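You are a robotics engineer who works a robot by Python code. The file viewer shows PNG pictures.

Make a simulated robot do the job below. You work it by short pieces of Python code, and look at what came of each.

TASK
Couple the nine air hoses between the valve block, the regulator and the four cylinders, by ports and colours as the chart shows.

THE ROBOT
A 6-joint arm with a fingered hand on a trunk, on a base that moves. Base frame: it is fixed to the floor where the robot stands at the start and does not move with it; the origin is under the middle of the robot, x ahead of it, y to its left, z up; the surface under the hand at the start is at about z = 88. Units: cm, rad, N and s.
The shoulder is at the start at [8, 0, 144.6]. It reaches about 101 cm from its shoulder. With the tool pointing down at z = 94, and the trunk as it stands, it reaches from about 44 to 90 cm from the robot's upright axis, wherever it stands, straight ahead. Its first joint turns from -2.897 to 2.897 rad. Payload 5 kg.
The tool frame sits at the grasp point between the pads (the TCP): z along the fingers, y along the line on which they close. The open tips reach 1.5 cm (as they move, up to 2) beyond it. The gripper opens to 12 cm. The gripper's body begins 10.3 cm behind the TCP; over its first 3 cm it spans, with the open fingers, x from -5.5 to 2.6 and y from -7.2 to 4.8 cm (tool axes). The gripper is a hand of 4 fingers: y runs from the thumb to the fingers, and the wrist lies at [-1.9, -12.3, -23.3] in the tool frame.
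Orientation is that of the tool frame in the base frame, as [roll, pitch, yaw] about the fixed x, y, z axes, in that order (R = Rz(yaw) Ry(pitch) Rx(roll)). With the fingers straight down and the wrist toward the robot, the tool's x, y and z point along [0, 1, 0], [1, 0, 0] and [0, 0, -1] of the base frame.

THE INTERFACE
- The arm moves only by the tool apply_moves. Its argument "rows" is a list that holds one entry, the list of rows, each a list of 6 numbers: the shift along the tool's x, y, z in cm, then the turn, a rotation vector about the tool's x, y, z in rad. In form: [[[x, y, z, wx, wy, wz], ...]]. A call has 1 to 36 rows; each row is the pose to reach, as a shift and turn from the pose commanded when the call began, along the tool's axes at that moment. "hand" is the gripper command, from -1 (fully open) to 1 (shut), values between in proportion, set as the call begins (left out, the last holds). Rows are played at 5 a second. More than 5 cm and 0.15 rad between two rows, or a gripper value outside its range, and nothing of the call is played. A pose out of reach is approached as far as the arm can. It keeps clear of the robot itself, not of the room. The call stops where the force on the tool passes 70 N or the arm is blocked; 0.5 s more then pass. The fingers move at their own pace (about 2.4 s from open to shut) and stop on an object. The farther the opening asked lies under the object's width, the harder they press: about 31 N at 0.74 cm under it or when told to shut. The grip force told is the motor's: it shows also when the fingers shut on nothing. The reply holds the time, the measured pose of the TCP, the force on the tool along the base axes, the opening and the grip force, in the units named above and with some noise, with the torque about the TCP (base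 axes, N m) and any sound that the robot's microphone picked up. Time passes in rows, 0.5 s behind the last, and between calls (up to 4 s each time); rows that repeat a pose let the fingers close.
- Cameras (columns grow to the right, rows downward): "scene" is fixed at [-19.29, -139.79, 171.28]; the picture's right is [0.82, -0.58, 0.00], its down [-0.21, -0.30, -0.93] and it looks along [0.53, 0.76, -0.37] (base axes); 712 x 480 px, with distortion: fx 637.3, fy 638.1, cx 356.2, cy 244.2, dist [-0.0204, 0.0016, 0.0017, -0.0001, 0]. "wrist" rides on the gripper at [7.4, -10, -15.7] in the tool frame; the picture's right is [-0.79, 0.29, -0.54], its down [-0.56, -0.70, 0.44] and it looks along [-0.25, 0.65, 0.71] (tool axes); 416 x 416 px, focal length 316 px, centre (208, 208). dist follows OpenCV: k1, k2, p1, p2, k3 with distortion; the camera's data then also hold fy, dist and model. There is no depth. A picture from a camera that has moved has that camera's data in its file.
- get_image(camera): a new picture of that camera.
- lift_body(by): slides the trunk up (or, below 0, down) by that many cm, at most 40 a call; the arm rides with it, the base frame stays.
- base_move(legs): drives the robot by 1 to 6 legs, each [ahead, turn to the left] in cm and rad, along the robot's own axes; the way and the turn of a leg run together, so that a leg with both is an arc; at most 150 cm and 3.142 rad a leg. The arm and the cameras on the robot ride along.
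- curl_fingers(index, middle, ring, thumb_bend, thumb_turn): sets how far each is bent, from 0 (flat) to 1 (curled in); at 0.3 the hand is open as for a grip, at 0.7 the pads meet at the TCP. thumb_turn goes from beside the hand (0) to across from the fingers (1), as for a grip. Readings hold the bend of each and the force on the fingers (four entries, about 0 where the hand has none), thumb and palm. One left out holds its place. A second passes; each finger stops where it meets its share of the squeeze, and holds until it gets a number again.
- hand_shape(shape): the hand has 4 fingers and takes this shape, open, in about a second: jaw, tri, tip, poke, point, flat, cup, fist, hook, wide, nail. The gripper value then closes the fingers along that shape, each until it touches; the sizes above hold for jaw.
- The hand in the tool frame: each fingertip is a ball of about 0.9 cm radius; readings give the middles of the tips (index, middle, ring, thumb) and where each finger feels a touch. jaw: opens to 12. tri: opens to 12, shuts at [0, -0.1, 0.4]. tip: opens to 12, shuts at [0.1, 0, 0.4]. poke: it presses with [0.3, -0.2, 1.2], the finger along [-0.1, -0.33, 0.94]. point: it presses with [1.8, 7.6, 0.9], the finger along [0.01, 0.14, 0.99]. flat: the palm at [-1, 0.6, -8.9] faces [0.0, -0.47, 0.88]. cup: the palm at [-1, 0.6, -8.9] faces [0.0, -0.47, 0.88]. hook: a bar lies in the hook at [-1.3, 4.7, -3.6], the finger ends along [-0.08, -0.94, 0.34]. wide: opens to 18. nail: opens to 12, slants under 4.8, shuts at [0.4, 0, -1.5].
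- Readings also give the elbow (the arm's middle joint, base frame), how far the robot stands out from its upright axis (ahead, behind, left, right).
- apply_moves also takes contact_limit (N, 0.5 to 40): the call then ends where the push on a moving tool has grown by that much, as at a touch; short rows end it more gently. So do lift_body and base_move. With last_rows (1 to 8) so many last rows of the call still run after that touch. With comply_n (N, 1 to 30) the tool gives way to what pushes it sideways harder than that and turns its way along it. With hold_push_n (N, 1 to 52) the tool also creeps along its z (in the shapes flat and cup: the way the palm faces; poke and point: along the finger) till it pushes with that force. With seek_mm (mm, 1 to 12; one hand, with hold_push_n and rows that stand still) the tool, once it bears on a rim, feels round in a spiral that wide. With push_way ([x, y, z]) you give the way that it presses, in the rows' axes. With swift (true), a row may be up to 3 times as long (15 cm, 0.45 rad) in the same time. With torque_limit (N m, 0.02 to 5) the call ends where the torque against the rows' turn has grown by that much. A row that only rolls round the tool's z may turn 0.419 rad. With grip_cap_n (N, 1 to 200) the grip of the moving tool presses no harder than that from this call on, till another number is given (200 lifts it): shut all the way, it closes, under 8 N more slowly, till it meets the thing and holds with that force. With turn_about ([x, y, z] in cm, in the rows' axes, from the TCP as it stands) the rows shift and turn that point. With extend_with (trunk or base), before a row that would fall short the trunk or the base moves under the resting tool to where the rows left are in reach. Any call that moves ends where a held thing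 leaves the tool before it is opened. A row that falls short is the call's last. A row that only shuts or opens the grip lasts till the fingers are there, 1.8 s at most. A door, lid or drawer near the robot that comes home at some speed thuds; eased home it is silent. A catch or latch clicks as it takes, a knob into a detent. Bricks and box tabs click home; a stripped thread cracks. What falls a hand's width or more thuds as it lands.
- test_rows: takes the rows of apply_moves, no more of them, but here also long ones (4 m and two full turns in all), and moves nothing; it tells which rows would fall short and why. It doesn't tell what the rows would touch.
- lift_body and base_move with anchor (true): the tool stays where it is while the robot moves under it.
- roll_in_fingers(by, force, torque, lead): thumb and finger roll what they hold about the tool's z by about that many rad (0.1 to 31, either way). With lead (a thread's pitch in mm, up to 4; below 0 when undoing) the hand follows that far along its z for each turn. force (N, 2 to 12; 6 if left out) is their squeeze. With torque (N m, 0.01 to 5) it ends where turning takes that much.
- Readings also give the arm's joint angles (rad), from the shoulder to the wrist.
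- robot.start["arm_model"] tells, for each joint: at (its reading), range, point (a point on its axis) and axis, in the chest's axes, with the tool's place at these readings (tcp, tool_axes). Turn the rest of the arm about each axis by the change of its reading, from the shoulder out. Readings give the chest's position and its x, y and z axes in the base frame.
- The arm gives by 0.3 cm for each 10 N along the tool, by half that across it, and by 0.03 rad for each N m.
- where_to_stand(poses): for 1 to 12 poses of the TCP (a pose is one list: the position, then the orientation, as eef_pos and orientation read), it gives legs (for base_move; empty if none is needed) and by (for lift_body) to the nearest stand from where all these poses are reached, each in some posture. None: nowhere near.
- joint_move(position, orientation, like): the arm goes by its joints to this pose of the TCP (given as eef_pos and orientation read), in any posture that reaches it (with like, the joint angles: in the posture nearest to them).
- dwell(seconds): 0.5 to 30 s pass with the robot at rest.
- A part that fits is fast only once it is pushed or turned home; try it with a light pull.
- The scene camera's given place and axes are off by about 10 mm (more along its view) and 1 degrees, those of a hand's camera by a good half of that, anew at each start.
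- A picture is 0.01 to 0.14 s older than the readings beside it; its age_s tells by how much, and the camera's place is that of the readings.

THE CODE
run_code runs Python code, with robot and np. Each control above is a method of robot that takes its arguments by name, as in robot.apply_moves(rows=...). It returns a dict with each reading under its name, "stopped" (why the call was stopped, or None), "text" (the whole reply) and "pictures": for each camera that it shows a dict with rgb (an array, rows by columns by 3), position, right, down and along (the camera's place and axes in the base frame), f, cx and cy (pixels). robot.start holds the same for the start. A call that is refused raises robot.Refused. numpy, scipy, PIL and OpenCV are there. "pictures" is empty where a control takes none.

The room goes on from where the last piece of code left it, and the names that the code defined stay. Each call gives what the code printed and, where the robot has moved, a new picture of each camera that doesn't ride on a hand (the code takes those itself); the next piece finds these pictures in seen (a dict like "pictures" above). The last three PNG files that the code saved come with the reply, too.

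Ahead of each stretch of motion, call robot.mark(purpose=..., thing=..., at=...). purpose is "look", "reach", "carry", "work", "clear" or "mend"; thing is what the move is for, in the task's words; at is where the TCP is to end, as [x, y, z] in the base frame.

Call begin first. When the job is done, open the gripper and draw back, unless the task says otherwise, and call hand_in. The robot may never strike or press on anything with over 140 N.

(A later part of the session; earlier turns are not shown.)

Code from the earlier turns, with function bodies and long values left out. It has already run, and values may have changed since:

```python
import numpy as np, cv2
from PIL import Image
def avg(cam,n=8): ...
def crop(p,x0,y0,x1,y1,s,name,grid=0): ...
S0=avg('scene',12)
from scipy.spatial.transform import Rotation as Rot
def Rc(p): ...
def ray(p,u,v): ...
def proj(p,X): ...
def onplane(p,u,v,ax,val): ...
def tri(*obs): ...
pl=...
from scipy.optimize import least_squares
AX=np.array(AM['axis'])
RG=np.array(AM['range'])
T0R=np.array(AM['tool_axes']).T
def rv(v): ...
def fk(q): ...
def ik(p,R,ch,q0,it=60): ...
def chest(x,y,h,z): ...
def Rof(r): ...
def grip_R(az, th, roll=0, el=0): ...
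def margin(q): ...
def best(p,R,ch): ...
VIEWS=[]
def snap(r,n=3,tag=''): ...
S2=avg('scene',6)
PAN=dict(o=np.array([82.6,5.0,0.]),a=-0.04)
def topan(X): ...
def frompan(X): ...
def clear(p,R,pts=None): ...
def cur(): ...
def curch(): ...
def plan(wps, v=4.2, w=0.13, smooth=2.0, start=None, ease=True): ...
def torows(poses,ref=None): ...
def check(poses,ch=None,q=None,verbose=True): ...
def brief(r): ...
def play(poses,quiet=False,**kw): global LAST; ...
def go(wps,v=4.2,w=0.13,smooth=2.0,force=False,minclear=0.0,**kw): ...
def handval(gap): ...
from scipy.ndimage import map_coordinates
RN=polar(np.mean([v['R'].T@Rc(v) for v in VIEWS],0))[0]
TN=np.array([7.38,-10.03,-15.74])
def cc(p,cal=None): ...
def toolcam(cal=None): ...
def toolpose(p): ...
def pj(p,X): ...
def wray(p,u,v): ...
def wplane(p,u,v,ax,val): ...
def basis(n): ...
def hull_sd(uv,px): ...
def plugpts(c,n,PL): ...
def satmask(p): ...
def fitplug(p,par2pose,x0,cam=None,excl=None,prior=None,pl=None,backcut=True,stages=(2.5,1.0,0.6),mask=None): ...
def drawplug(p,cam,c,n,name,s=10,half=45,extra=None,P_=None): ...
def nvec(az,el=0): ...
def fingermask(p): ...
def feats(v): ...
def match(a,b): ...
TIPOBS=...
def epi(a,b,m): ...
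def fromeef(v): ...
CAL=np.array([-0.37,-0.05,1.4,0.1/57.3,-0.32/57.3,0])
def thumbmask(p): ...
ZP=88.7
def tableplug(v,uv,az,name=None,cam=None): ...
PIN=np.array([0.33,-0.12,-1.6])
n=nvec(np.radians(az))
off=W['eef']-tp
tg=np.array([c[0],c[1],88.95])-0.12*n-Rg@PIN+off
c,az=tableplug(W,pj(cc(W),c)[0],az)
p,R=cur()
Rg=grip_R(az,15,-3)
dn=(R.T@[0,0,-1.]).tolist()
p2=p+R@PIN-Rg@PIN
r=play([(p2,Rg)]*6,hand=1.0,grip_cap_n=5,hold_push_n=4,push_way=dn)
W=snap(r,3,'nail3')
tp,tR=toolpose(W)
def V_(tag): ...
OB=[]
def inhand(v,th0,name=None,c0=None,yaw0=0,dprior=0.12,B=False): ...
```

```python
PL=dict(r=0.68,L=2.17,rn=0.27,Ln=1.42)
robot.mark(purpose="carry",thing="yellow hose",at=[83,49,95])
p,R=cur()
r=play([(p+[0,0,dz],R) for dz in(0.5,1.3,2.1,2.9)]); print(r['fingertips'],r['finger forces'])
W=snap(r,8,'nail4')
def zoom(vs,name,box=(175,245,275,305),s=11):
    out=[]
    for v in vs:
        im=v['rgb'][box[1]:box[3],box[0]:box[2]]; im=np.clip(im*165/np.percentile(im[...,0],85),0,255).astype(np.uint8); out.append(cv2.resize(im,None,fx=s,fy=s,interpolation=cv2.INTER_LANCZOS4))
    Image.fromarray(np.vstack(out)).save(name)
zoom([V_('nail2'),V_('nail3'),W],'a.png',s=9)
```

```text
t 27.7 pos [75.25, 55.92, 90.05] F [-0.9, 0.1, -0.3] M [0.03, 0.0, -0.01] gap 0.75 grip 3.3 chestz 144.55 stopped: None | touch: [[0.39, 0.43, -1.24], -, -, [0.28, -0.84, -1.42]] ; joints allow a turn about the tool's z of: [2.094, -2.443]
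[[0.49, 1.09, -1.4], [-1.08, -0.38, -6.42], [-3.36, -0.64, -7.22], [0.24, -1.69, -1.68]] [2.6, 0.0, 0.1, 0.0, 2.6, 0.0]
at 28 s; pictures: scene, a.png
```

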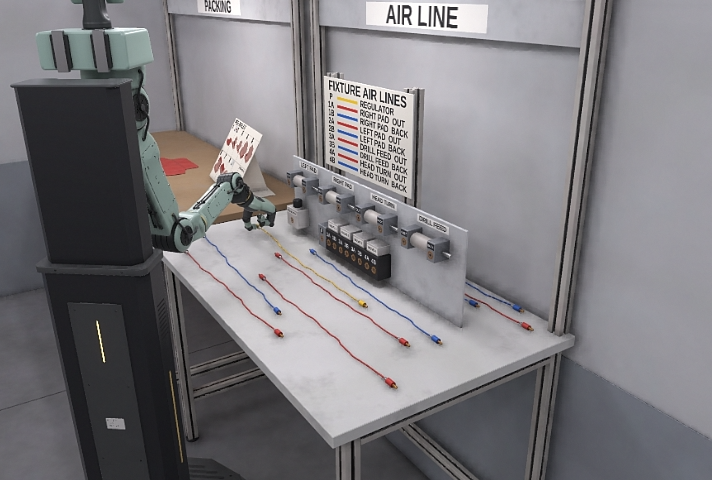

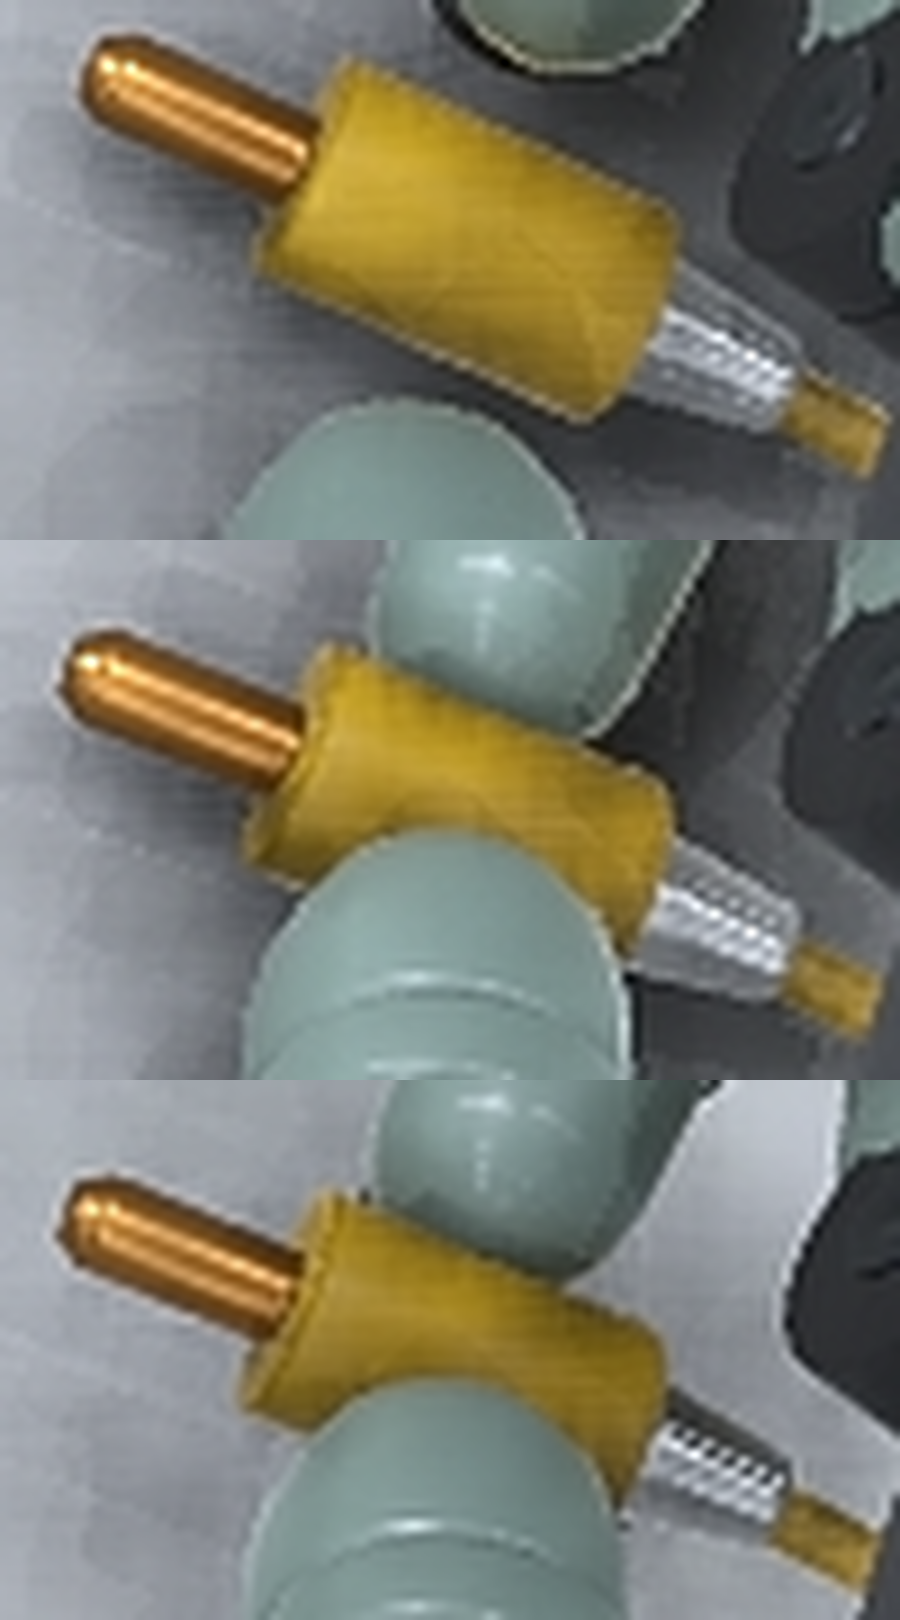

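```python
p,R=cur()
r=play([(p+[0,0,dz],R) for dz in(0.2,0.4,0.6,0.8,1.0)],hand=1.0,grip_cap_n=18); print(r['fingertips'],r['finger forces'])
W=snap(r,8,'nail5'); zoom([V_('nail4'),W],'a.png',s=10)
```

```text
t 28.9 pos [75.28, 55.85, 91.03] F [-0.1, -0.6, 0.1] M [-0.01, -0.03, -0.04] gap 0.55 grip 8.3 chestz 144.55 stopped: None | touch: [[0.45, 0.32, -1.24], -, -, [0.34, -0.85, -1.36]] ; joints allow a turn about the tool's z of: [2.094, -2.443]
[[0.45, 0.98, -1.43], [-0.99, -0.21, -6.86], [-3.36, -0.51, -7.71], [0.36, -1.55, -1.7]] [6.9, 0.0, 0.0, 0.1, 6.7, 0.0]
at 29 s; pictures: scene, a.png
```

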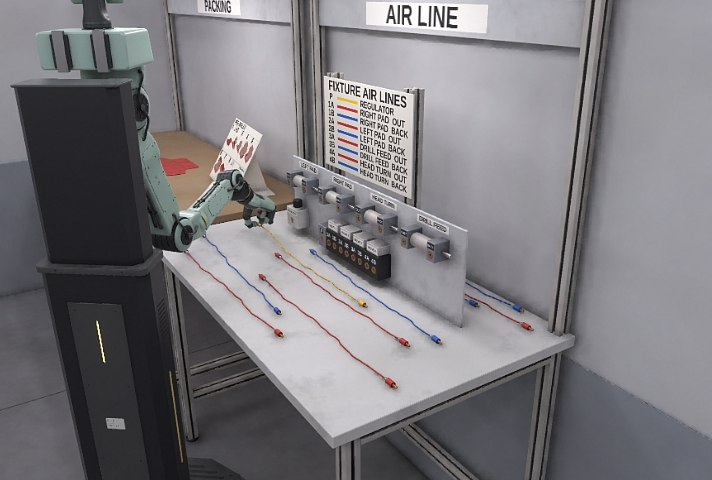

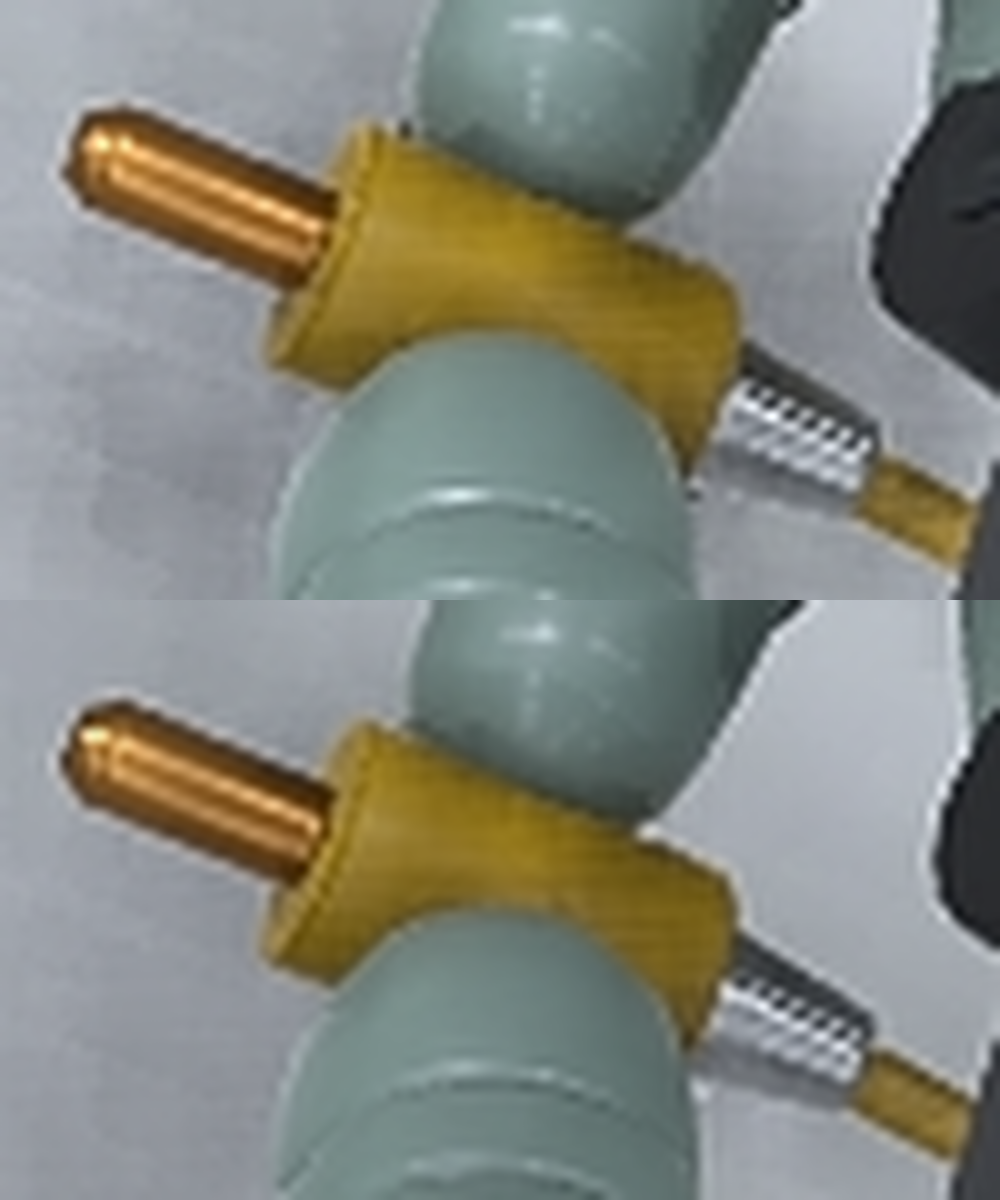

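```python
def orange(p):
    im=p['rgb']; return np.clip(((im[...,0]-im[...,2])/(im[...,0]+im[...,2]+30)+0.04)/0.36,0,1)*np.clip((im[...,1]/(im[...,0]+1)-0.35)/0.1,0,1)
RING=[1.0,0.5]
def pjx(cam,X): return proj(cam,X)-0.5 if 'dist' in cam else pj(cam,X)
def fitring(p,cam,X0,free=False,excl=None,search=6,blur=0.6):
    # ring in the port plane through X0; returns the pixel of its centre
    m=orange(p); Rp=rv([0,0,PAN['a']]); X0=np.array(X0,float)
    g=np.array([[0,0,0],[0,1,0],[0,0,1],[0,1,1],[0,-1,0],[0,0,-1],[0,-1,-1]],float)
    uv=pjx(cam,X0+g@Rp.T); H=cv2.findHomography(uv,g[:,1:],0)[0]; c=uv[0]
    if not(2<c[0]<m.shape[1]-3 and 2<c[1]<m.shape[0]-3): return None
    rad=np.abs(uv-c).max(0)*1.25+search+2
    U,V=np.meshgrid(np.arange(max(int(c[0]-rad[0]),0),min(int(c[0]+rad[0]),m.shape[1]-1)+1),np.arange(max(int(c[1]-rad[1]),0),min(int(c[1]+rad[1]),m.shape[0]-1)+1))
    px=np.c_[U.ravel(),V.ravel()].astype(float); y=m[V.ravel(),U.ravel()]; ok=np.ones(len(y),bool) if excl is None else ~excl[V.ravel(),U.ravel()]
    def model(x,px):
        def rr(q): h=np.c_[q,np.ones(len(q))]@H.T; return np.linalg.norm(h[:,:2]/h[:,2:],axis=1)
        q=px-x[:2]; r=rr(q); gr=np.hypot(rr(q+[.3,0])-r,rr(q+[0,.3])-r)/.3+1e-4; ro,ri=(x[3],x[4]) if free else RING
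        S=lambda t:1/(1+np.exp(np.clip(-t,-30,30)))
        return x[2]*S((ro-r)/gr/blur)*S((r-ri)/gr/blur),r
    best=None
    for du in np.arange(-search,search+.1,1.5):
        for dv in np.arange(-search,search+.1,1.5):
            mo,r=model(np.array([du,dv,1,*RING]),px); sc=((mo-0.45*(r<1.35))*y*ok).sum()
            if best is None or sc>best[0]: best=(sc,du,dv)
    x0=np.array([best[1],best[2],0.9]+(RING if free else [])); k=(model(x0,px)[1]<1.45)&ok
    if k.sum()<10: return None
    o=least_squares(lambda x:model(x,px[k])[0]-y[k],x0,loss='soft_l1',f_scale=0.3)
    return c+o.x[:2],o.x[2:],float(np.sqrt(np.mean(o.fun**2))),float(k.sum()/((model(x0,px)[1]<1.45).sum()))
v=V_('y17'); X=wplane(cc(v),247.5,126.5,0,84.3); print(X,fitring(v,cc(v),X,free=True))
v=V_('start'); X=wplane(cc(v),54.7,146.7,0,83); print(X,fitring(v,cc(v),X,free=True))
X=wplane(cc(v),88,240,0,82.6); print(X,fitring(v,cc(v),X,free=True,search=3))
crop(S2,150,55,225,140,10,'a.png',10); crop(V_('y17'),215,35,300,160,8,'b.png',10)
S=avg('scene',8); crop(S,215,160,300,245,10,'c.png',10); print(proj(S,W['position']),proj(S2,V_('base1')['position']))
```

```text
[ 84.3   50.07 107.9 ] (array([247.3 , 126.72]), array([1.06, 1.01, 0.56]), 0.04528778592741613, 1.0)
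[ 83.    16.48 108.1 ] (array([ 54.6 , 146.42]), array([1.17, 0.98, 0.58]), 0.051462338692914174, 1.0)
[82.6   8.41 94.83] (array([ 88.15, 240.31]), array([0.81, 1.14, 0.36]), 0.11520501190290973, 1.0)
[[222.96 190.5 ]] [[168.14 102.37]]
at 29 s; pictures: a.png, b.png, c.png
```

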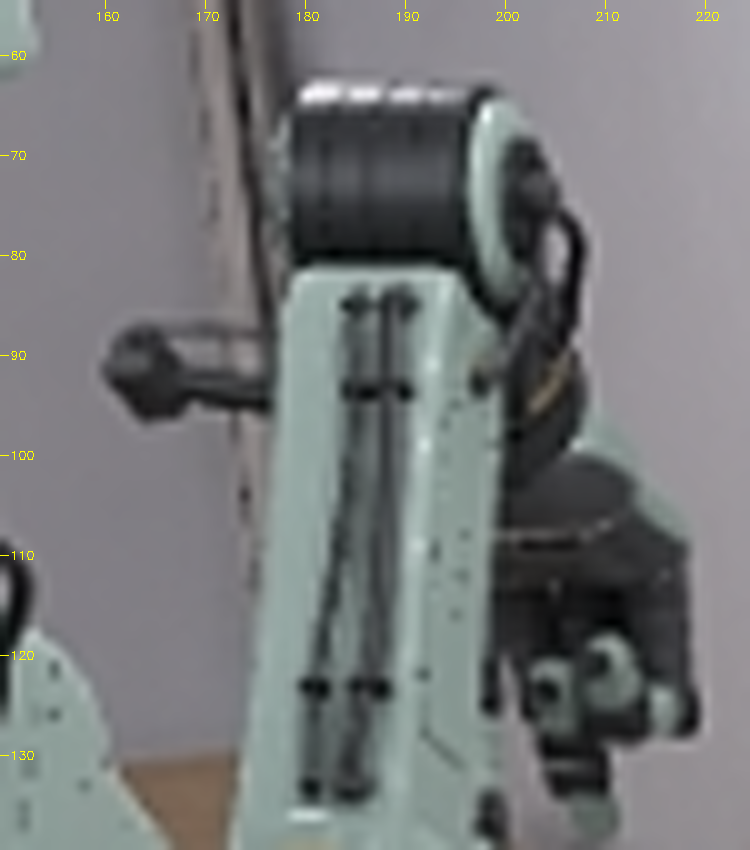

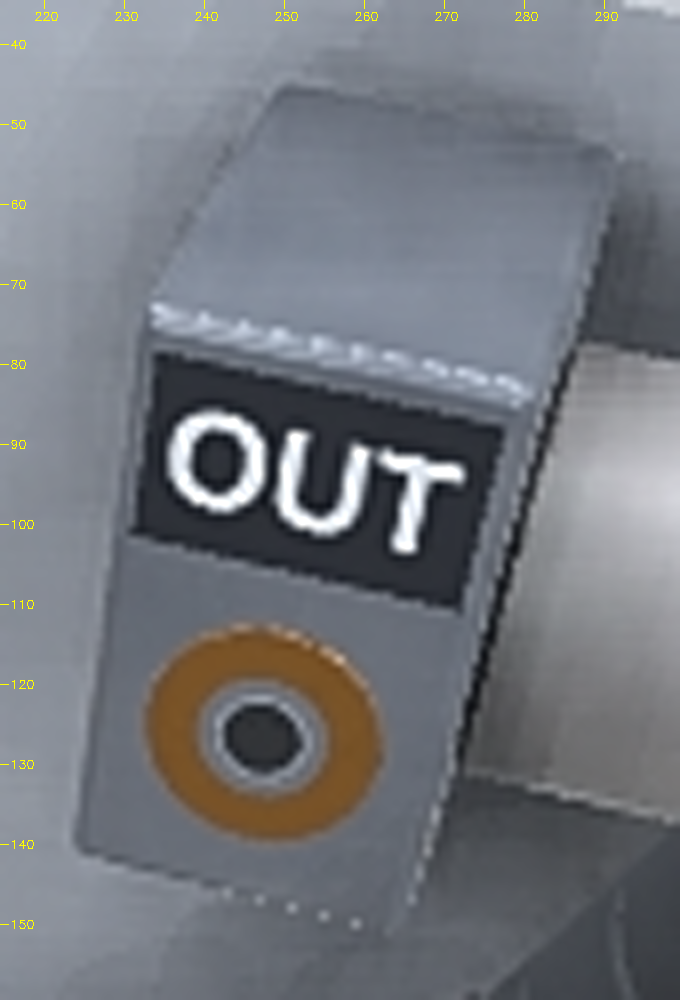

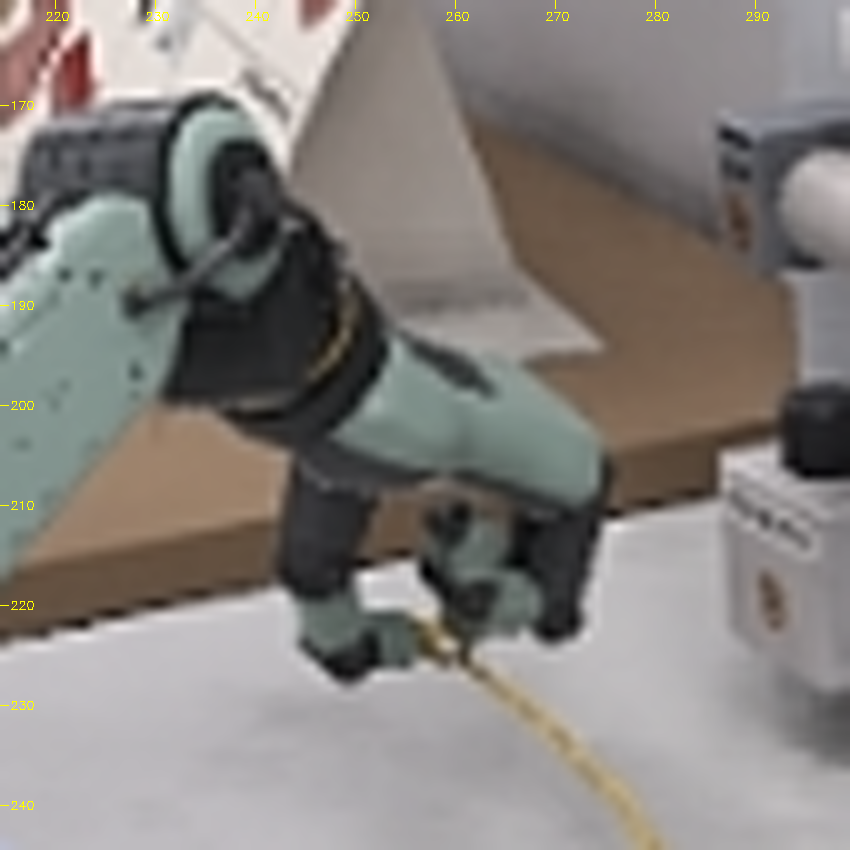

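```python
RING=[1.0,0.55]
UP=['LPo','LPb','RPo','RPb','HTo','HTb','DFo','DFb']; LO=['1A','1B','2A','2B','3A','3B','4A','4B']; NAMES=UP+LO+['P','REG']
SPX={'LPo':(288.3,181.8),'LPb':(303.5,189.5),'RPo':(320,198),'RPb':(338,207),'HTo':(358,217.3),'HTb':(379.5,228.5),'DFo':(403.5,241),'DFb':(430,254.5),'REG':(291.7,219.7),'P':(321.5,238),'1A':(328.3,242.3),'1B':(334,245.5),'2A':(340.3,249.7),'2B':(346.3,253),'3A':(352.8,257.2),'3B':(359.3,261),'4A':(366.3,265.4),'4B':(373,269.5)}
SOB={}
for k,uv in SPX.items():
    m=orange(S2); u,v_=int(round(uv[0])),int(round(uv[1])); U,V=np.meshgrid(np.arange(u-3,u+4),np.arange(v_-4,v_+5)); w=np.clip(m[V,U]-np.percentile(m[V,U],30),0,None)**1.5
    SOB[k]=np.array([(U*w).sum()/w.sum(),(V*w).sum()/w.sum()])
print({k:np.round(SOB[k]-SPX[k],1).tolist() for k in SOB})
# g: x0,y0(HTo),yaw,zup,zlow,pitch in cyl,pitch between cyl,y 1A,pitch in valve,pitch between valves,yP,yREG,dx valve,dx reg,dz reg,dxP
G=np.array([82.6,5.4,-0.04,108.2,94.7,11.1,22.2,17.6,3.5,7.45,22,43.5,0,0,0,0])
def portsP(g):
    d={}
    for i,k in enumerate(UP): d[k]=np.array([0,(2-i//2)*g[6]-(i%2)*g[5],g[3]])
    for i,k in enumerate(LO): d[k]=np.array([g[12],g[7]-(i//2)*g[9]-(i%2)*g[8],g[4]])
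    d['P']=np.array([g[12]+g[15],g[10],g[4]]); d['REG']=np.array([g[13],g[11],g[4]+g[14]]); return d
def ports(g):
    R=rv([0,0,g[2]]); return {k:R@x+[g[0],g[1],0] for k,x in portsP(g).items()}
PORT=ports(G); ROB=[]
def addrings(v,names,search=5,show=None,excl='hand'):
    cam=cc(v); ex=fingermask(v) if excl=='hand' else excl; im=cv2.resize(np.clip(v['rgb'],0,255).astype(np.uint8),None,fx=2.4,fy=2.4,interpolation=cv2.INTER_CUBIC)
    for k in names:
        f=fitring(v,cam,PORT[k],excl=ex,search=search)
        if f is None: print(k,'none'); continue
        print(k,f[0],'d',f[0]-pj(cam,PORT[k])[0],'amp',f[1],'e',round(f[2],3),round(f[3],2)); ROB.append((v,k,f[0],0.35))
        cv2.drawMarker(im,tuple(((f[0]+0.5)*2.4).astype(int).tolist()),(0,255,0),cv2.MARKER_CROSS,8,1)
    if show: Image.fromarray(im).save(show)
addrings(V_('start'),['RPb','HTo','HTb','1B','2A','2B','3A','3B','4A','4B'],show='a.png')
addrings(V_('y17'),['LPo'])
v=V_('reg6'); ex=np.zeros((416,416),np.uint8); cv2.fillPoly(ex,[np.array([[312,123],[258,187],[330,187]])],1); addrings(v,['REG'],search=9,excl=ex>0,show='b.png')
```

```text
{'LPo': [-1.1, 1.6], 'LPb': [0.0, -0.2], 'RPo': [0.2, -0.1], 'RPb': [0.2, 0.1], 'HTo': [-0.0, -0.1], 'HTb': [0.2, 0.0], 'DFo': [0.2, 0.0], 'DFb': [-0.1, 0.0], 'REG': [0.1, -0.1], 'P': [0.1, -0.1], '1A': [0.5, -0.2], '1B': [-0.4, -0.5], '2A': [0.3, -0.3], '2B': [0.4, 0.1], '3A': [0.4, -0.2], '3B': [0.2, -0.2], '4A': [0.5, -0.1], '4B': [0.4, -0.1]}
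RPb [ 54.6  146.42] d [-0.44  0.62] amp [1.07] e 0.059 1.0
HTo [143.56 210.5 ] d [-1.09  0.96] amp [1.08] e 0.059 1.0
HTb [220.24 265.7 ] d [-2.19  0.82] amp [1.01] e 0.071 1.0
1B [ 14.93 191.63] d [-0.02 -0.09] amp [0.98] e 0.137 1.0
2A [ 40.97 208.92] d [-1.06 -0.52] amp [1.12] e 0.155 1.0
2B [ 64.03 224.24] d [-1.07 -0.3 ] amp [1.1] e 0.162 1.0
3A [ 88.16 240.3 ] d [-2.   -0.64] amp [1.14] e 0.16 1.0
3B [109.7  254.54] d [-1.84 -0.4 ] amp [1.15] e 0.156 1.0
4A [132.26 269.21] d [-2.54 -0.95] amp [1.13] e 0.145 1.0
4B [152.13 282.63] d [-2.55 -0.54] amp [1.14] e 0.153 1.0
LPo [247.29 126.72] d [-5.61  3.77] amp [1.05] e 0.049 1.0
Traceback (most recent call last):
  File "code27", line 30, in <module>
    v=V_('reg6'); ex=np.zeros((416,416),np.uint8); cv2.fillPoly(ex,[np.array([[312,123],[258,187],[330,187]])],1); addrings(v,['REG'],search=9,excl=ex>0,show='b.png')
                                                                                                                   ~~~~~~~~^^^^^^^^^^^^^^^^^^^^^^^^^^^^^^^^^^^^^^^^^^^
  File "code27", line 21, in addrings
    cam=cc(v); ex=fingermask(v) if excl=='hand' else excl; im=cv2.resize(np.clip(v['rgb'],0,255).astype(np.uint8),None,fx=2.4,fy=2.4,interpolation=cv2.INTER_CUBIC)
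                                   ^^^^^^^^^^^^
ValueError: The truth value of an array with more than one element is ambiguous. Use a.any() or a.all()
at 29 s; pictures: a.png
```

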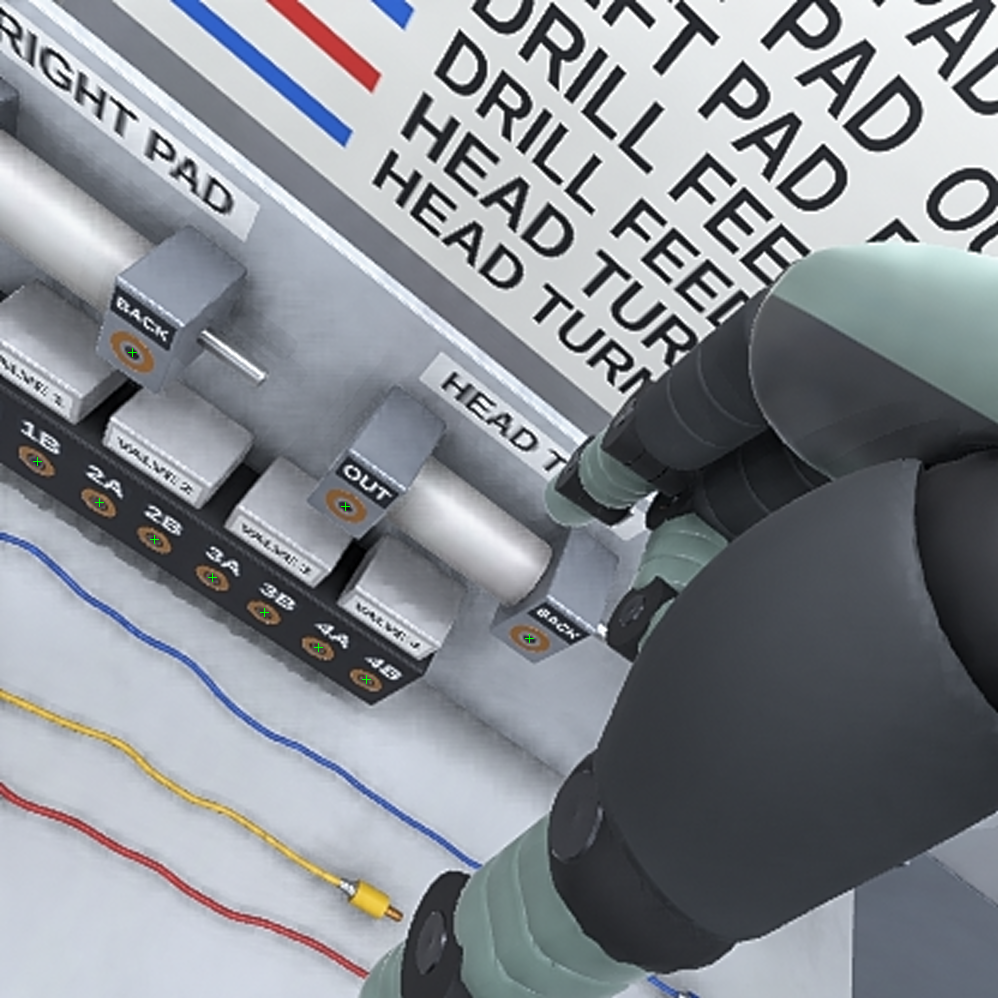

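```python
def addrings(v,names,search=5,show=None,excl=None,sig=0.35,add=True):
    cam=cc(v); ex=fingermask(v) if excl is None else excl; im=cv2.resize(np.clip(v['rgb'],0,255).astype(np.uint8),None,fx=2.4,fy=2.4,interpolation=cv2.INTER_CUBIC)
    for k in names:
        f=fitring(v,cam,PORT[k],excl=ex,search=search)
        if f is None: print(k,'none'); continue
        print(k,f[0],'d',f[0]-pj(cam,PORT[k])[0],'amp',f[1],'e',round(f[2],3),round(f[3],2))
        if add: ROB.append((v,k,f[0],sig))
        cv2.drawMarker(im,tuple(((f[0]+0.5)*2.4).astype(int).tolist()),(0,255,0),cv2.MARKER_CROSS,8,1)
    if show: Image.fromarray(im).save(show)
v=V_('reg6'); ex=np.zeros((416,416),np.uint8); cv2.fillPoly(ex,[np.array([[312,123],[258,187],[330,187]])],1); addrings(v,['REG'],search=9,excl=ex>0,sig=0.6)
SOB['LPo']=np.array([288.4,181.7])
# table plugs: name -> list of (view, pixel)
TP={'ya':[(v,uv,0.5) for v,uv,d,x in OB[:4]]+[(S0,np.array([259.2,231]),0.6)],'ya2':[(v,uv,0.6) for v,uv,d,x in OB[4:]]}
c_,a_=tableplug(V_('start'),(154.5,375),-92); TP['yb']=[(V_('start'),pj(cc(V_('start')),c_)[0],0.5),(S0,np.array([360.5,302.3]),0.5)]
c_,a_=tableplug(V_('base1'),(40.5,383),88); TP['b1a']=[(V_('base1'),pj(cc(V_('base1')),c_)[0],0.5),(S0,np.array([202.7,234.6]),0.6)]
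TIPOBS+=[((0.4,2.2,-1.5),(238.5,237.5),1.2),((0.0,2.5,0.5),(223.4,250.3),1.5)]
SCAL=np.zeros(6); TPX={'ya':[75.8,56.5],'ya2':[75.1,55.8],'yb':[72.5,-10],'b1a':[58,66]}; TOUCH=[]
def BA(verbose=True):
    global CAL,SCAL,G,PORT,ZP
    tk=list(TP)
    def res(x,parts=False):
        cal,sc,g,zp=x[:6],x[6:12],x[12:28],x[28]; P=ports(g); S=cc(S0,sc); tc=toolcam(cal); cams={}
        def C(v):
            if 'dist' in v: return S
            if id(v) not in cams: cams[id(v)]=cc(v,cal)
            return cams[id(v)]
        r={}
        r['ring']=np.concatenate([(pj(C(v),P[k])[0]-uv)/s for v,k,uv,s in ROB])
        r['scene']=((pjx(S,np.array([P[k] for k in SOB]))+0.5-np.array(list(SOB.values())))/0.3).ravel()
        r['tp']=np.concatenate([((proj(S,[*x[29+2*i:31+2*i],zp])[0] if 'dist' in v else pj(C(v),[*x[29+2*i:31+2*i],zp])[0])-uv)/s for i,k in enumerate(tk) for v,uv,s in TP[k]])
        r['tip']=np.concatenate([(pj(tc,T)[0]-uv)/s for T,uv,s in TIPOBS])
        r['prior']=np.r_[cal[:3]/[0.45,0.45,0.9],cal[3:]/0.008,sc[:3]/[0.8,0.8,1.5],sc[3:]/0.015,g[12:]/[0.1,0.1,0.1,0.1],(zp-88.68)/0.08]
        if TOUCH: r['touch']=np.concatenate([(P[k]-X)/s for k,X,s in TOUCH])
        return r if parts else np.concatenate(list(r.values()))
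    o=least_squares(res,np.r_[CAL,SCAL,G,ZP,np.ravel([TPX[k] for k in tk])],loss='soft_l1',f_scale=1.5); x=o.x
    CAL,SCAL,G,ZP=x[:6],x[6:12],x[12:28],x[28]; PORT=ports(G); PAN['o']=np.array([G[0],G[1],0]); PAN['a']=G[2]
    for i,k in enumerate(tk): TPX[k]=x[29+2*i:31+2*i]
    sd=np.sqrt(np.diag(np.linalg.inv(o.jac.T@o.jac))); u=[1,1,1,57.3,57.3,57.3]
    if verbose:
        print('CAL',CAL*u,'+-',sd[:6]*u,'\nSCAL',SCAL*u,'\nG',G,'yaw',round(np.degrees(G[2]),2),'\n +-',sd[12:28],'ZP',round(ZP,2))
        print({k:round(float(np.sqrt(np.mean(a**2))),2) for k,a in res(x,True).items()})
    return res(x,True)
rr=BA(); print(rr['ring'].reshape(-1,2).T,rr['tp'],rr['tip']); print(PORT['REG'],PORT['LPo'],PORT['P'])
```

```text
REG [279.06 161.49] d [-8.5   3.47] amp [1.07] e 0.062 0.54
plug [ 72.89 -10.05  88.7 ] az -92.5 err 0.098
plug [58.05 66.15 88.7 ] az 84.3 err 0.126
CAL [-0.43 -0.06  1.8   0.07 -0.13 -0.12] +- [0.09 0.07 0.15 0.19 0.22 0.09] 
SCAL [ 0.23  0.9   0.97 -0.31 -0.11  0.47] 
G [ 83.25   5.19  -0.05 107.14  93.41  11.19  22.52  17.95   3.59   7.5   22.38  43.91   0.05   0.05  -0.    -0.02] yaw -2.58 
 +- [0.11 0.08 0.   0.14 0.15 0.05 0.04 0.08 0.04 0.02 0.22 0.08 0.05 0.08 0.07 0.09] ZP 88.69
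{'ring': 0.26, 'scene': 0.53, 'tp': 1.21, 'tip': 0.62, 'prior': 0.68}
[[ 0.23  0.23 -0.45 -0.16  0.12  0.07  0.33 -0.12 -0.24 -0.15 -0.01  0.07]
 [ 0.39  0.11 -0.53  0.05  0.12 -0.   -0.03 -0.21  0.51 -0.15 -0.49  0.24]] [-0.07 -1.18  0.22  0.81  1.06 -0.05 -1.48  0.11  0.45  0.77 -0.49  0.4   5.1  -0.61 -0.85  0.37 -0.18  0.15  0.47 -0.29 -0.12  0.03  0.38 -0.87] [-0.11  0.39  0.66 -0.64  0.11 -0.57 -0.98  0.97 -0.2   0.02  0.9  -0.71]
[85.27 49.06 93.41] [ 85.28  50.18 107.14] [84.28 27.55 93.41]
at 29 s; pictures: none, as the robot has not moved
```

```python
PL=dict(r=0.67,L=2.14,rn=0.265,Ln=1.39)
def nT(th,yaw): return np.array([np.cos(th)*np.cos(yaw),np.sin(yaw),np.sin(th)*np.cos(yaw)])
def rimscan(v,mid,ths,yaw0=0,show=None):
    cam=toolcam(); d=mid-cam['position']; d/=np.linalg.norm(d); ex=thumbmask(v); out=[]; x=np.r_[mid,np.radians(yaw0)]
    lum=v['rgb'].max(2); 
    for i,th in enumerate(ths):
        t=np.radians(th); pp=lambda x:(np.array(x[:3]),nT(t,x[3]))
        x,e=fitplug(v,pp,x,cam=cam,excl=ex,prior=lambda x:np.array([(x[:3]-mid)@d/0.03]),stages=(2.5,1.0,0.6) if i==0 else (0.6,)); c,n=pp(x)
        w=-(d-(d@n)*n); w/=np.linalg.norm(w); s=np.cross(n,w); a=np.radians(np.linspace(-50,50,21))
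        rim=c+n*PL['L']/2+0.69*(np.outer(np.cos(a),w)+np.outer(np.sin(a),s)); uv=pj(cam,rim); e2=pj(cam,c+n)[0]-pj(cam,c)[0]; e2/=np.linalg.norm(e2)
        offs=np.arange(-3,3.01,0.25); prof=np.array([map_coordinates(lum,(uv+o*e2)[:,::-1].T,order=3).mean() for o in offs])
        rid=prof[:-8]+prof[8:]-2*prof[4:-4]; k=rid.argmax(); out.append((th,round(np.degrees(x[3]),1),c,round(e,4),offs[4:-4][k],round(rid[k],1)))
    for o in out: print(o)
    return out
v=V_('nail2'); tp,tR=toolpose(v); cam=cc(v); c_=wplane(cam,*OB[-1][1],2,ZP); m=tR.T@(c_-tp); print('table truth',m,np.degrees(np.arcsin((tR.T@nvec(np.radians(91.6)))[2])))
rimscan(v,m,[0,5,10,15,20,25]); print()
rimscan(W,np.array([0.4,-0.3,-1.35]),[-5,0,5,10,15,20])
Ri=grip_R(np.degrees(G[2]),10,0)
for z in(144.5,150,155):
    b=best(PORT['REG']-[1.2,0,0]-Ri@PIN,Ri,(np.array([17.5,13.5,z]),curch()[1])); print(z,None if b is None else (b[0],b[1]))
```

```text
table truth [ 0.37  0.02 -1.23] 15.06070402768855
(0, np.float64(-9.4), array([ 0.38,  0.01, -1.22]), 0.1375, np.float64(-1.0), np.float64(1.4))
(5, np.float64(-6.5), array([ 0.38,  0.01, -1.22]), 0.1071, np.float64(0.25), np.float64(1.5))
(10, np.float64(-3.6), array([ 0.36,  0.02, -1.23]), 0.0821, np.float64(-1.0), np.float64(2.6))
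(15, np.float64(-0.6), array([ 0.36,  0.02, -1.23]), 0.0668, np.float64(1.75), np.float64(24.2))
(20, np.float64(2.4), array([ 0.38,  0.02, -1.22]), 0.0653, np.float64(0.0), np.float64(25.9))
(25, np.float64(5.4), array([ 0.37,  0.02, -1.23]), 0.0721, np.float64(-1.25), np.float64(24.4))

(-5, np.float64(-13.3), array([ 0.4 , -0.38, -1.3 ]), 0.2033, np.float64(0.25), np.float64(12.1))
(0, np.float64(-10.5), array([ 0.39, -0.38, -1.3 ]), 0.1687, np.float64(-1.75), np.float64(11.1))
(5, np.float64(-7.7), array([ 0.38, -0.38, -1.3 ]), 0.1388, np.float64(1.0), np.float64(2.6))
(10, np.float64(-4.8), array([ 0.38, -0.38, -1.3 ]), 0.1166, np.float64(1.5), np.float64(38.3))
(15, np.float64(-1.9), array([ 0.39, -0.38, -1.3 ]), 0.1058, np.float64(-0.25), np.float64(39.3))
(20, np.float64(1.0), array([ 0.4 , -0.38, -1.29]), 0.1055, np.float64(-2.0), np.float64(33.4))
144.5 None
150 None
155 None
at 29 s; pictures: none, as the robot has not moved
```

```python
SC=cc(S0,SCAL)
def onport(cam,u,v,dx=0):
    o,d=(ray(cam,u,v) if 'dist' in cam else wray(cam,u,v)); o=topan(o)[0]; d=d@rv([0,0,PAN['a']]); return o+d*(dx-o[0])/d[0]
def onz(cam,u,v,z): return topan(onplane(cam,u,v,2,z) if 'dist' in cam else wplane(cam,u,v,2,z))[0]
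c=cc(V_('y17')); a=onport(c,233,73.5); print('blk',a,onport(c,280.5,84),onport(c,224,141),onport(c,265,151)); print('back',onz(c,249,45,a[2]),onz(c,291,54,a[2]))
c=cc(V_('reg6')); print('reg',onport(c,236,111),onport(c,225,180.5),'panel left foot',onz(c,188,164,88),'post',onz(c,60,64,88),onz(c,91,65,88),'table back',onz(c,150,54,88))
c=cc(V_('start')); print('valve',onport(c,154.5,293.5),onport(c,178,273),'unit',onport(c,141.5,251),onport(c,146,240),'panel top',onport(c,150,112,5),onport(c,150,112,5.5))
print('scene: panel',onport(SC,467,231,5),onport(SC,293,155,5),onport(SC,461,326.5,5),'chart',onport(SC,324,76,7),onport(SC,413.5,94,7),onport(SC,411,198,7))
for k,uv in {'near':(333.5,438),'farleft':(148,239),'right':(574,337),'post':(559,334)}.items(): print(k,onplane(SC,*uv,2,88),onz(SC,*uv,88))
HP={k:onplane(SC,*uv,2,ZP) for k,uv in pl.items()}
for k in HP: print(k,HP[k][:2],topan(HP[k])[0][:2],end=' | ')
v=V_('base1'); o,d=ray(SC,164.5,92.3); tp,tR=toolpose(v); o=tR.T@(o-tp); d=tR.T@d
t=np.linalg.lstsq(np.c_[d,-RN[:,2]],TN-o,rcond=None)[0]; print('\ncam body',o+t[0]*d,TN+t[1]*RN[:,2],t)
```

```text
blk [  0.    46.57 110.62] [  0.    43.54 110.62] [  0.    46.54 105.45] [  0.    43.4  105.49]
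back [  4.93  46.64 110.62] [  4.86  43.52 110.62]
reg [ 0.   47.79 97.75] [ 0.   47.83 91.23] panel left foot [ 5.14 50.85 88.  ] post [23.06 67.73 88.  ] [23.17 63.8  88.  ] table back [26.88 56.48 88.  ]
valve [ 0.   -9.93 90.85] [  0.    -9.04 100.09] unit [ 0.   -3.37 99.44] [  0.    -2.69 102.32] panel top [  5.     5.66 114.68] [  5.5    5.72 114.26]
scene: panel [  5.   -41.34 114.88] [  5.    50.47 114.86] [  5.   -41.25  88.45] chart [  7.    30.25 144.25] [  7.   -16.16 144.41] [  7.   -16.17 116.21]
near [ 35.73 -53.24  88.  ] [-44.83 -60.51  88.  ]
farleft [41.31 75.16 88.  ] [-45.04  68.01  88.  ]
right [106.22 -56.35  88.  ] [ 25.73 -60.44  88.  ]
post [104.39 -53.16  88.  ] [ 23.75 -57.34  88.  ]
r1a [47.5 56.4] [-38.02  49.55] | r1b [ 46.33 -11.13] [-36.15 -17.97] | b1a [58.09 65.99] [-27.87  59.61] | b1b [51.87 -0.41] [-31.09  -7.01] | r2a [58.67 21.89] [-25.3   15.58] | r2b [ 56.02 -45.28] [-24.93 -51.65] | r3a [70.87 33.79] [-13.65  28.02] | r3b [ 69.39 -33.39] [-12.1  -39.17] | ya [76.01 57.07] [-9.57 51.5 ] | yb [ 72.96 -10.29] [ -9.58 -15.93] | b2a [81.61 29.61] [-2.74 24.32] | b2b [ 76.61 -37.14] [ -4.72 -42.59] | b3b [ 98.07 -28.62] [ 16.34 -33.11] | r4b [ 99.91 -45.98] [ 18.95 -50.37] | b4b [105.87 -37.63] [ 24.53 -41.76] | 
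cam body [  7.46 -11.03 -17.39] [  7.85 -11.24 -17.06] [217.93  -1.85]
at 29 s; pictures: none, as the robot has not moved
```

```python
def ikall(p,R,ch):
    # closed-form-like seeds: aim the arm at the wrist point, then try the wrist branches
    cp,cR=ch; w=cR.T@(p+R@np.array([-1.9,-12.3,-23.3])-cp)-[8,0,0]; D=np.linalg.norm(w)
    if D>75.0: return []
    j1=-np.arctan2(w[1],w[0]); e=np.arctan2(np.hypot(w[0],w[1]),-w[2]); l1,l2=40.9,34.2
    A=np.arccos(np.clip((l1*l1+D*D-l2*l2)/(2*l1*D),-1,1)); Bb=np.pi-np.arccos(np.clip((l1*l1+l2*l2-D*D)/(2*l1*l2),-1,1))
    q=np.array([j1,e-A-0.096,0,Bb+0.21,0,0,0]); x,Rx,pts,axs=fk(q); Rl=cR.T@R; out=[]
    h=Rl@(T0R.T@AX[6]); f=axs[3]; s=np.cross(f,h); a6=np.arctan2(np.linalg.norm(s),f@h); s/=np.linalg.norm(s)+1e-9
    for sg in(-1,1):
        q2=q.copy(); q2[4]=np.arctan2(np.cross(axs[4],sg*s)@f,axs[4]@(sg*s)); q2[5]=sg*a6
        R2=fk(q2)[1]; q2[6]=Rot.from_matrix(Rl@R2.T).as_rotvec()@h
        q3,err,P=ik(p,R,ch,np.clip(q2,RG[:,0],RG[:,1]),it=15)
        if err<3e-3: out.append((margin(q3),q3,P))
    return out
def feas(pin,R,xyh,zs=(138,144,150,155.5),branch=-1):
    b=None
    for z in zs:
        for m,q,P in ikall(np.array(pin,float)-R@PIN,R,chest(*xyh,z)):
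            if np.sign(q[5])==branch and (b is None or m>b[0]): b=(round(m,2),z,q,P)
    return b
for xyh in[(25,22.6,0.867),(24,30,0.6)]:
    print(xyh,'REG',feas(PORT['REG']-[1.1,0,0],grip_R(-2.6,10,0),xyh)[:2],[(k,(feas(PORT[k]-[1.1,0,0],grip_R(-2.6,15,33 if k in LO+['P'] else 0),xyh) or '--')[:2]) for k in['LPo','RPo','HTo','DFb','P','2B','4B']])
    for xy in[(65,20),(55,20),(65,-10),(50,-10),(56,-35),(55,45)]:
        print(xy,[(az,(feas([*xy,88.9],grip_R(az,15,0),xyh) or '-')[0]) for az in(-150,-120,-90,-60,-30,0,45,90,135,180)])
```

```text
(25, 22.6, 0.867) REG (np.float64(0.32), 155.5) [('LPo', (np.float64(0.02), 155.5)), ('RPo', (np.float64(0.14), 155.5)), ('HTo', (np.float64(0.41), 155.5)), ('DFb', (np.float64(0.88), 155.5)), ('P', (np.float64(0.5), 155.5)), ('2B', (np.float64(0.54), 155.5)), ('4B', (np.float64(0.63), 155.5))]
(65, 20) [(-150, '-'), (-120, '-'), (-90, '-'), (-60, np.float64(0.01)), (-30, np.float64(0.24)), (0, np.float64(0.61)), (45, np.float64(0.7)), (90, np.float64(0.82)), (135, np.float64(0.37)), (180, np.float64(0.07))]
(55, 20) [(-150, '-'), (-120, '-'), (-90, '-'), (-60, '-'), (-30, np.float64(0.23)), (0, np.float64(0.62)), (45, np.float64(0.54)), (90, np.float64(0.69)), (135, np.float64(0.25)), (180, '-')]
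(65, -10) [(-150, '-'), (-120, '-'), (-90, np.float64(0.29)), (-60, np.float64(0.44)), (-30, np.float64(0.76)), (0, np.float64(1.05)), (45, np.float64(0.95)), (90, np.float64(0.66)), (135, np.float64(0.31)), (180, np.float64(0.08))]
(50, -10) [(-150, np.float64(0.04)), (-120, np.float64(0.06)), (-90, np.float64(0.21)), (-60, np.float64(0.51)), (-30, np.float64(0.88)), (0, np.float64(0.84)), (45, np.float64(0.58)), (90, np.float64(0.42)), (135, np.float64(0.2)), (180, np.float64(0.13))]
(56, -35) [(-150, '-'), (-120, '-'), (-90, np.float64(0.31)), (-60, np.float64(0.67)), (-30, np.float64(0.9)), (0, np.float64(0.76)), (45, np.float64(0.62)), (90, '-'), (135, '-'), (180, '-')]
(55, 45) [(-150, np.float64(0.11)), (-120, '-'), (-90, '-'), (-60, '-'), (-30, '-'), (0, np.float64(0.05)), (45, np.float64(0.54)), (90, np.float64(0.61)), (135, np.float64(0.71)), (180, np.float64(0.34))]
(24, 30, 0.6) REG (np.float64(0.29), 155.5) [('LPo', (np.float64(0.02), 155.5)), ('RPo', (np.float64(0.2), 155.5)), ('HTo', (np.float64(0.48), 155.5)), ('DFb', (np.float64(0.87), 150)), ('P', (np.float64(0.51), 155.5)), ('2B', (np.float64(0.56), 155.5)), ('4B', (np.float64(0.69), 155.5))]
(65, 20) [(-150, '-'), (-120, '-'), (-90, '-'), (-60, np.float64(0.08)), (-30, np.float64(0.35)), (0, np.float64(0.75)), (45, np.float64(0.73)), (90, np.float64(0.75)), (135, np.float64(0.31)), (180, np.float64(0.05))]
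(55, 20) [(-150, '-'), (-120, '-'), (-90, '-'), (-60, np.float64(0.07)), (-30, np.float64(0.38)), (0, np.float64(0.63)), (45, np.float64(0.61)), (90, np.float64(0.6)), (135, np.float64(0.18)), (180, '-')]
(65, -10) [(-150, '-'), (-120, np.float64(0.01)), (-90, np.float64(0.22)), (-60, np.float64(0.54)), (-30, np.float64(0.84)), (0, np.float64(1.14)), (45, np.float64(1.05)), (90, np.float64(0.62)), (135, np.float64(0.28)), (180, '-')]
(50, -10) [(-150, '-'), (-120, np.float64(0.16)), (-90, np.float64(0.3)), (-60, np.float64(0.59)), (-30, np.float64(0.96)), (0, np.float64(0.96)), (45, np.float64(0.82)), (90, np.float64(0.47)), (135, np.float64(0.15)), (180, np.float64(0.13))]
(56, -35) [(-150, '-'), (-120, '-'), (-90, '-'), (-60, np.float64(0.61)), (-30, np.float64(0.94)), (0, np.float64(0.97)), (45, np.float64(0.62)), (90, '-'), (135, '-'), (180, '-')]
(55, 45) [(-150, np.float64(0.03)), (-120, '-'), (-90, '-'), (-60, '-'), (-30, '-'), (0, np.float64(0.11)), (45, np.float64(0.64)), (90, np.float64(0.55)), (135, np.float64(0.69)), (180, np.float64(0.23))]
at 29 s; pictures: none, as the robot has not moved
```

```python
crop(S0,0,260,110,340,6,'a.png',10); crop(S2,20,230,190,310,6,'b.png',10)
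```

```text
at 29 s; pictures: a.png, b.png
```

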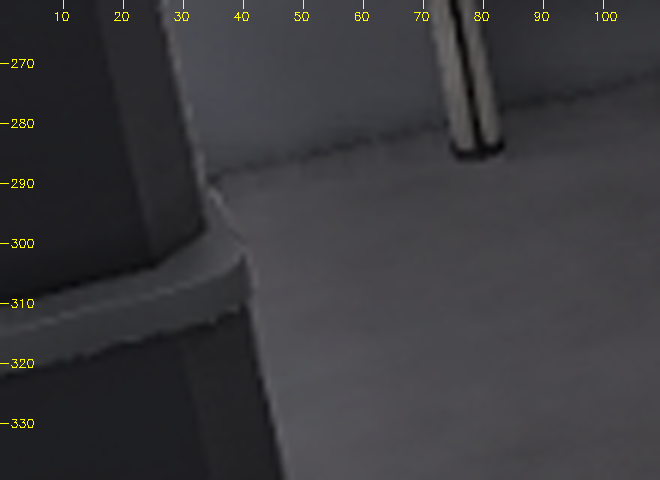

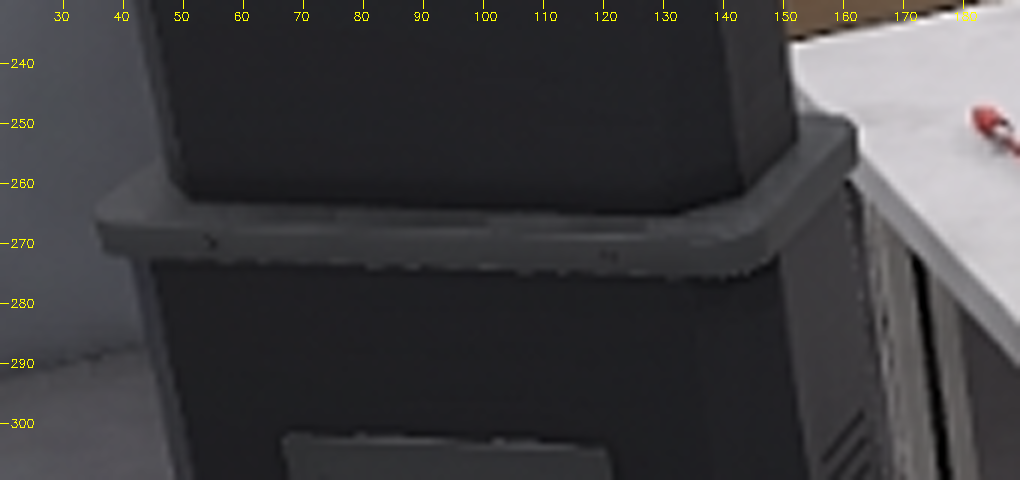

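```python
o1,d1=ray(SC,40.5,302); o2,d2=ray(SC,162,250.5); Rh=rv([0,0,0.865]); o2=Rh.T@(o2-[17.4,13.4,0]); d2=Rh.T@d2
t=np.linalg.lstsq(np.c_[d1,-d2],o2-o1,rcond=None)[0]; COL=o1+t[0]*d1; print(COL,o2+t[1]*d2)
for uv in[(37,265.5),(146,268)]: print(Rh.T@(onplane(SC,*uv,2,COL[2])-[17.4,13.4,0]))
BOX={'panel':([5,-41.5,88],[6.2,51,115]),'valve':([0,-10,90.8],[5,24.5,100.3]),'reg':([0,40,91.2],[5,48,101]),'chart':([6.8,-17,88],[12,31,145]),'table':([-45,-60.5,80],[26.5,68,88]),'wall':([27.5,-62,0],[40,200,250]),'post':([23,-60,88],[27,-55,250]),'barrel':([0.6,-35,106],[5,46,110.2])}
for k in UP:
    y=portsP(G)[k][1]; BOX[k]=([0,y-1.6,105.4],[5,y+1.6,110.7])
HS=[((7.7,-11.1,-17.2),2.1,'cam'),((4,-10,-18.5),1.3,'strut'),((-1.9,-12.3,-23.3),5.0,'wrist'),((-1.6,-7.5,-17),4.0,'hbase'),((-1.5,-2,-12.5),4.2,'palm'),((-1.5,2,-10),3.8,'palm2'),((0.5,-5,-9),2.3,'thumb0'),((0.3,-3.8,-2.5),1.15,'thumb1'),((0.4,4,-4),1.1,'index1'),((-3.5,3,-3.9),1.1,'ringk'),((-3.5,0.5,-4.3),1.05,'ringd'),((-1.3,3.3,-3.3),1.1,'midk'),((-3.7,4,-7),1.3,'ring0')]
def arc(x,y,h,legs):
    for a,t in legs:
        c=a*(np.sinc(t/2/np.pi)); x+=c*np.cos(h+t/2); y+=c*np.sin(h+t/2); h+=t
    return x,y,h
for legs in([[14,0]],[[15,0.2]],[[9,0.55],[9,-0.75]]):
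    x,y,h=arc(17.4,13.4,0.866,legs); print(legs,np.round([x,y,h],2),topan(np.array([x,y,0])+rv([0,0,h])@COL)[0], [(k,(feas(PORT[k]-[1.1,0,0],grip_R(-2.6,12,ro),(x,y,h)) or '--')[:2]) for k,ro in[('REG',0),('LPo',15)]])
```

```text
[ -5.69 -12.51 113.53] [ -5.84 -12.78 112.9 ]
[-17.74  11.4  113.53]
[-17.32 -13.65 113.53]
[[14, 0]] [26.47 24.06  0.87] [-51.17   4.14 113.53] [('REG', (np.float64(0.29), 155.5)), ('LPo', '--')]
[[15, 0.2]] [25.91 25.72  1.07] [-49.51   7.28 113.53] [('REG', (np.float64(0.32), 155.5)), ('LPo', (np.float64(0.03), 155.5))]
[[9, 0.55], [9, -0.75]] [25.55 29.06  0.67] [-54.86   8.06 113.53] [('REG', (np.float64(0.29), 155.5)), ('LPo', '--')]
at 29 s; pictures: none, as the robot has not moved
```

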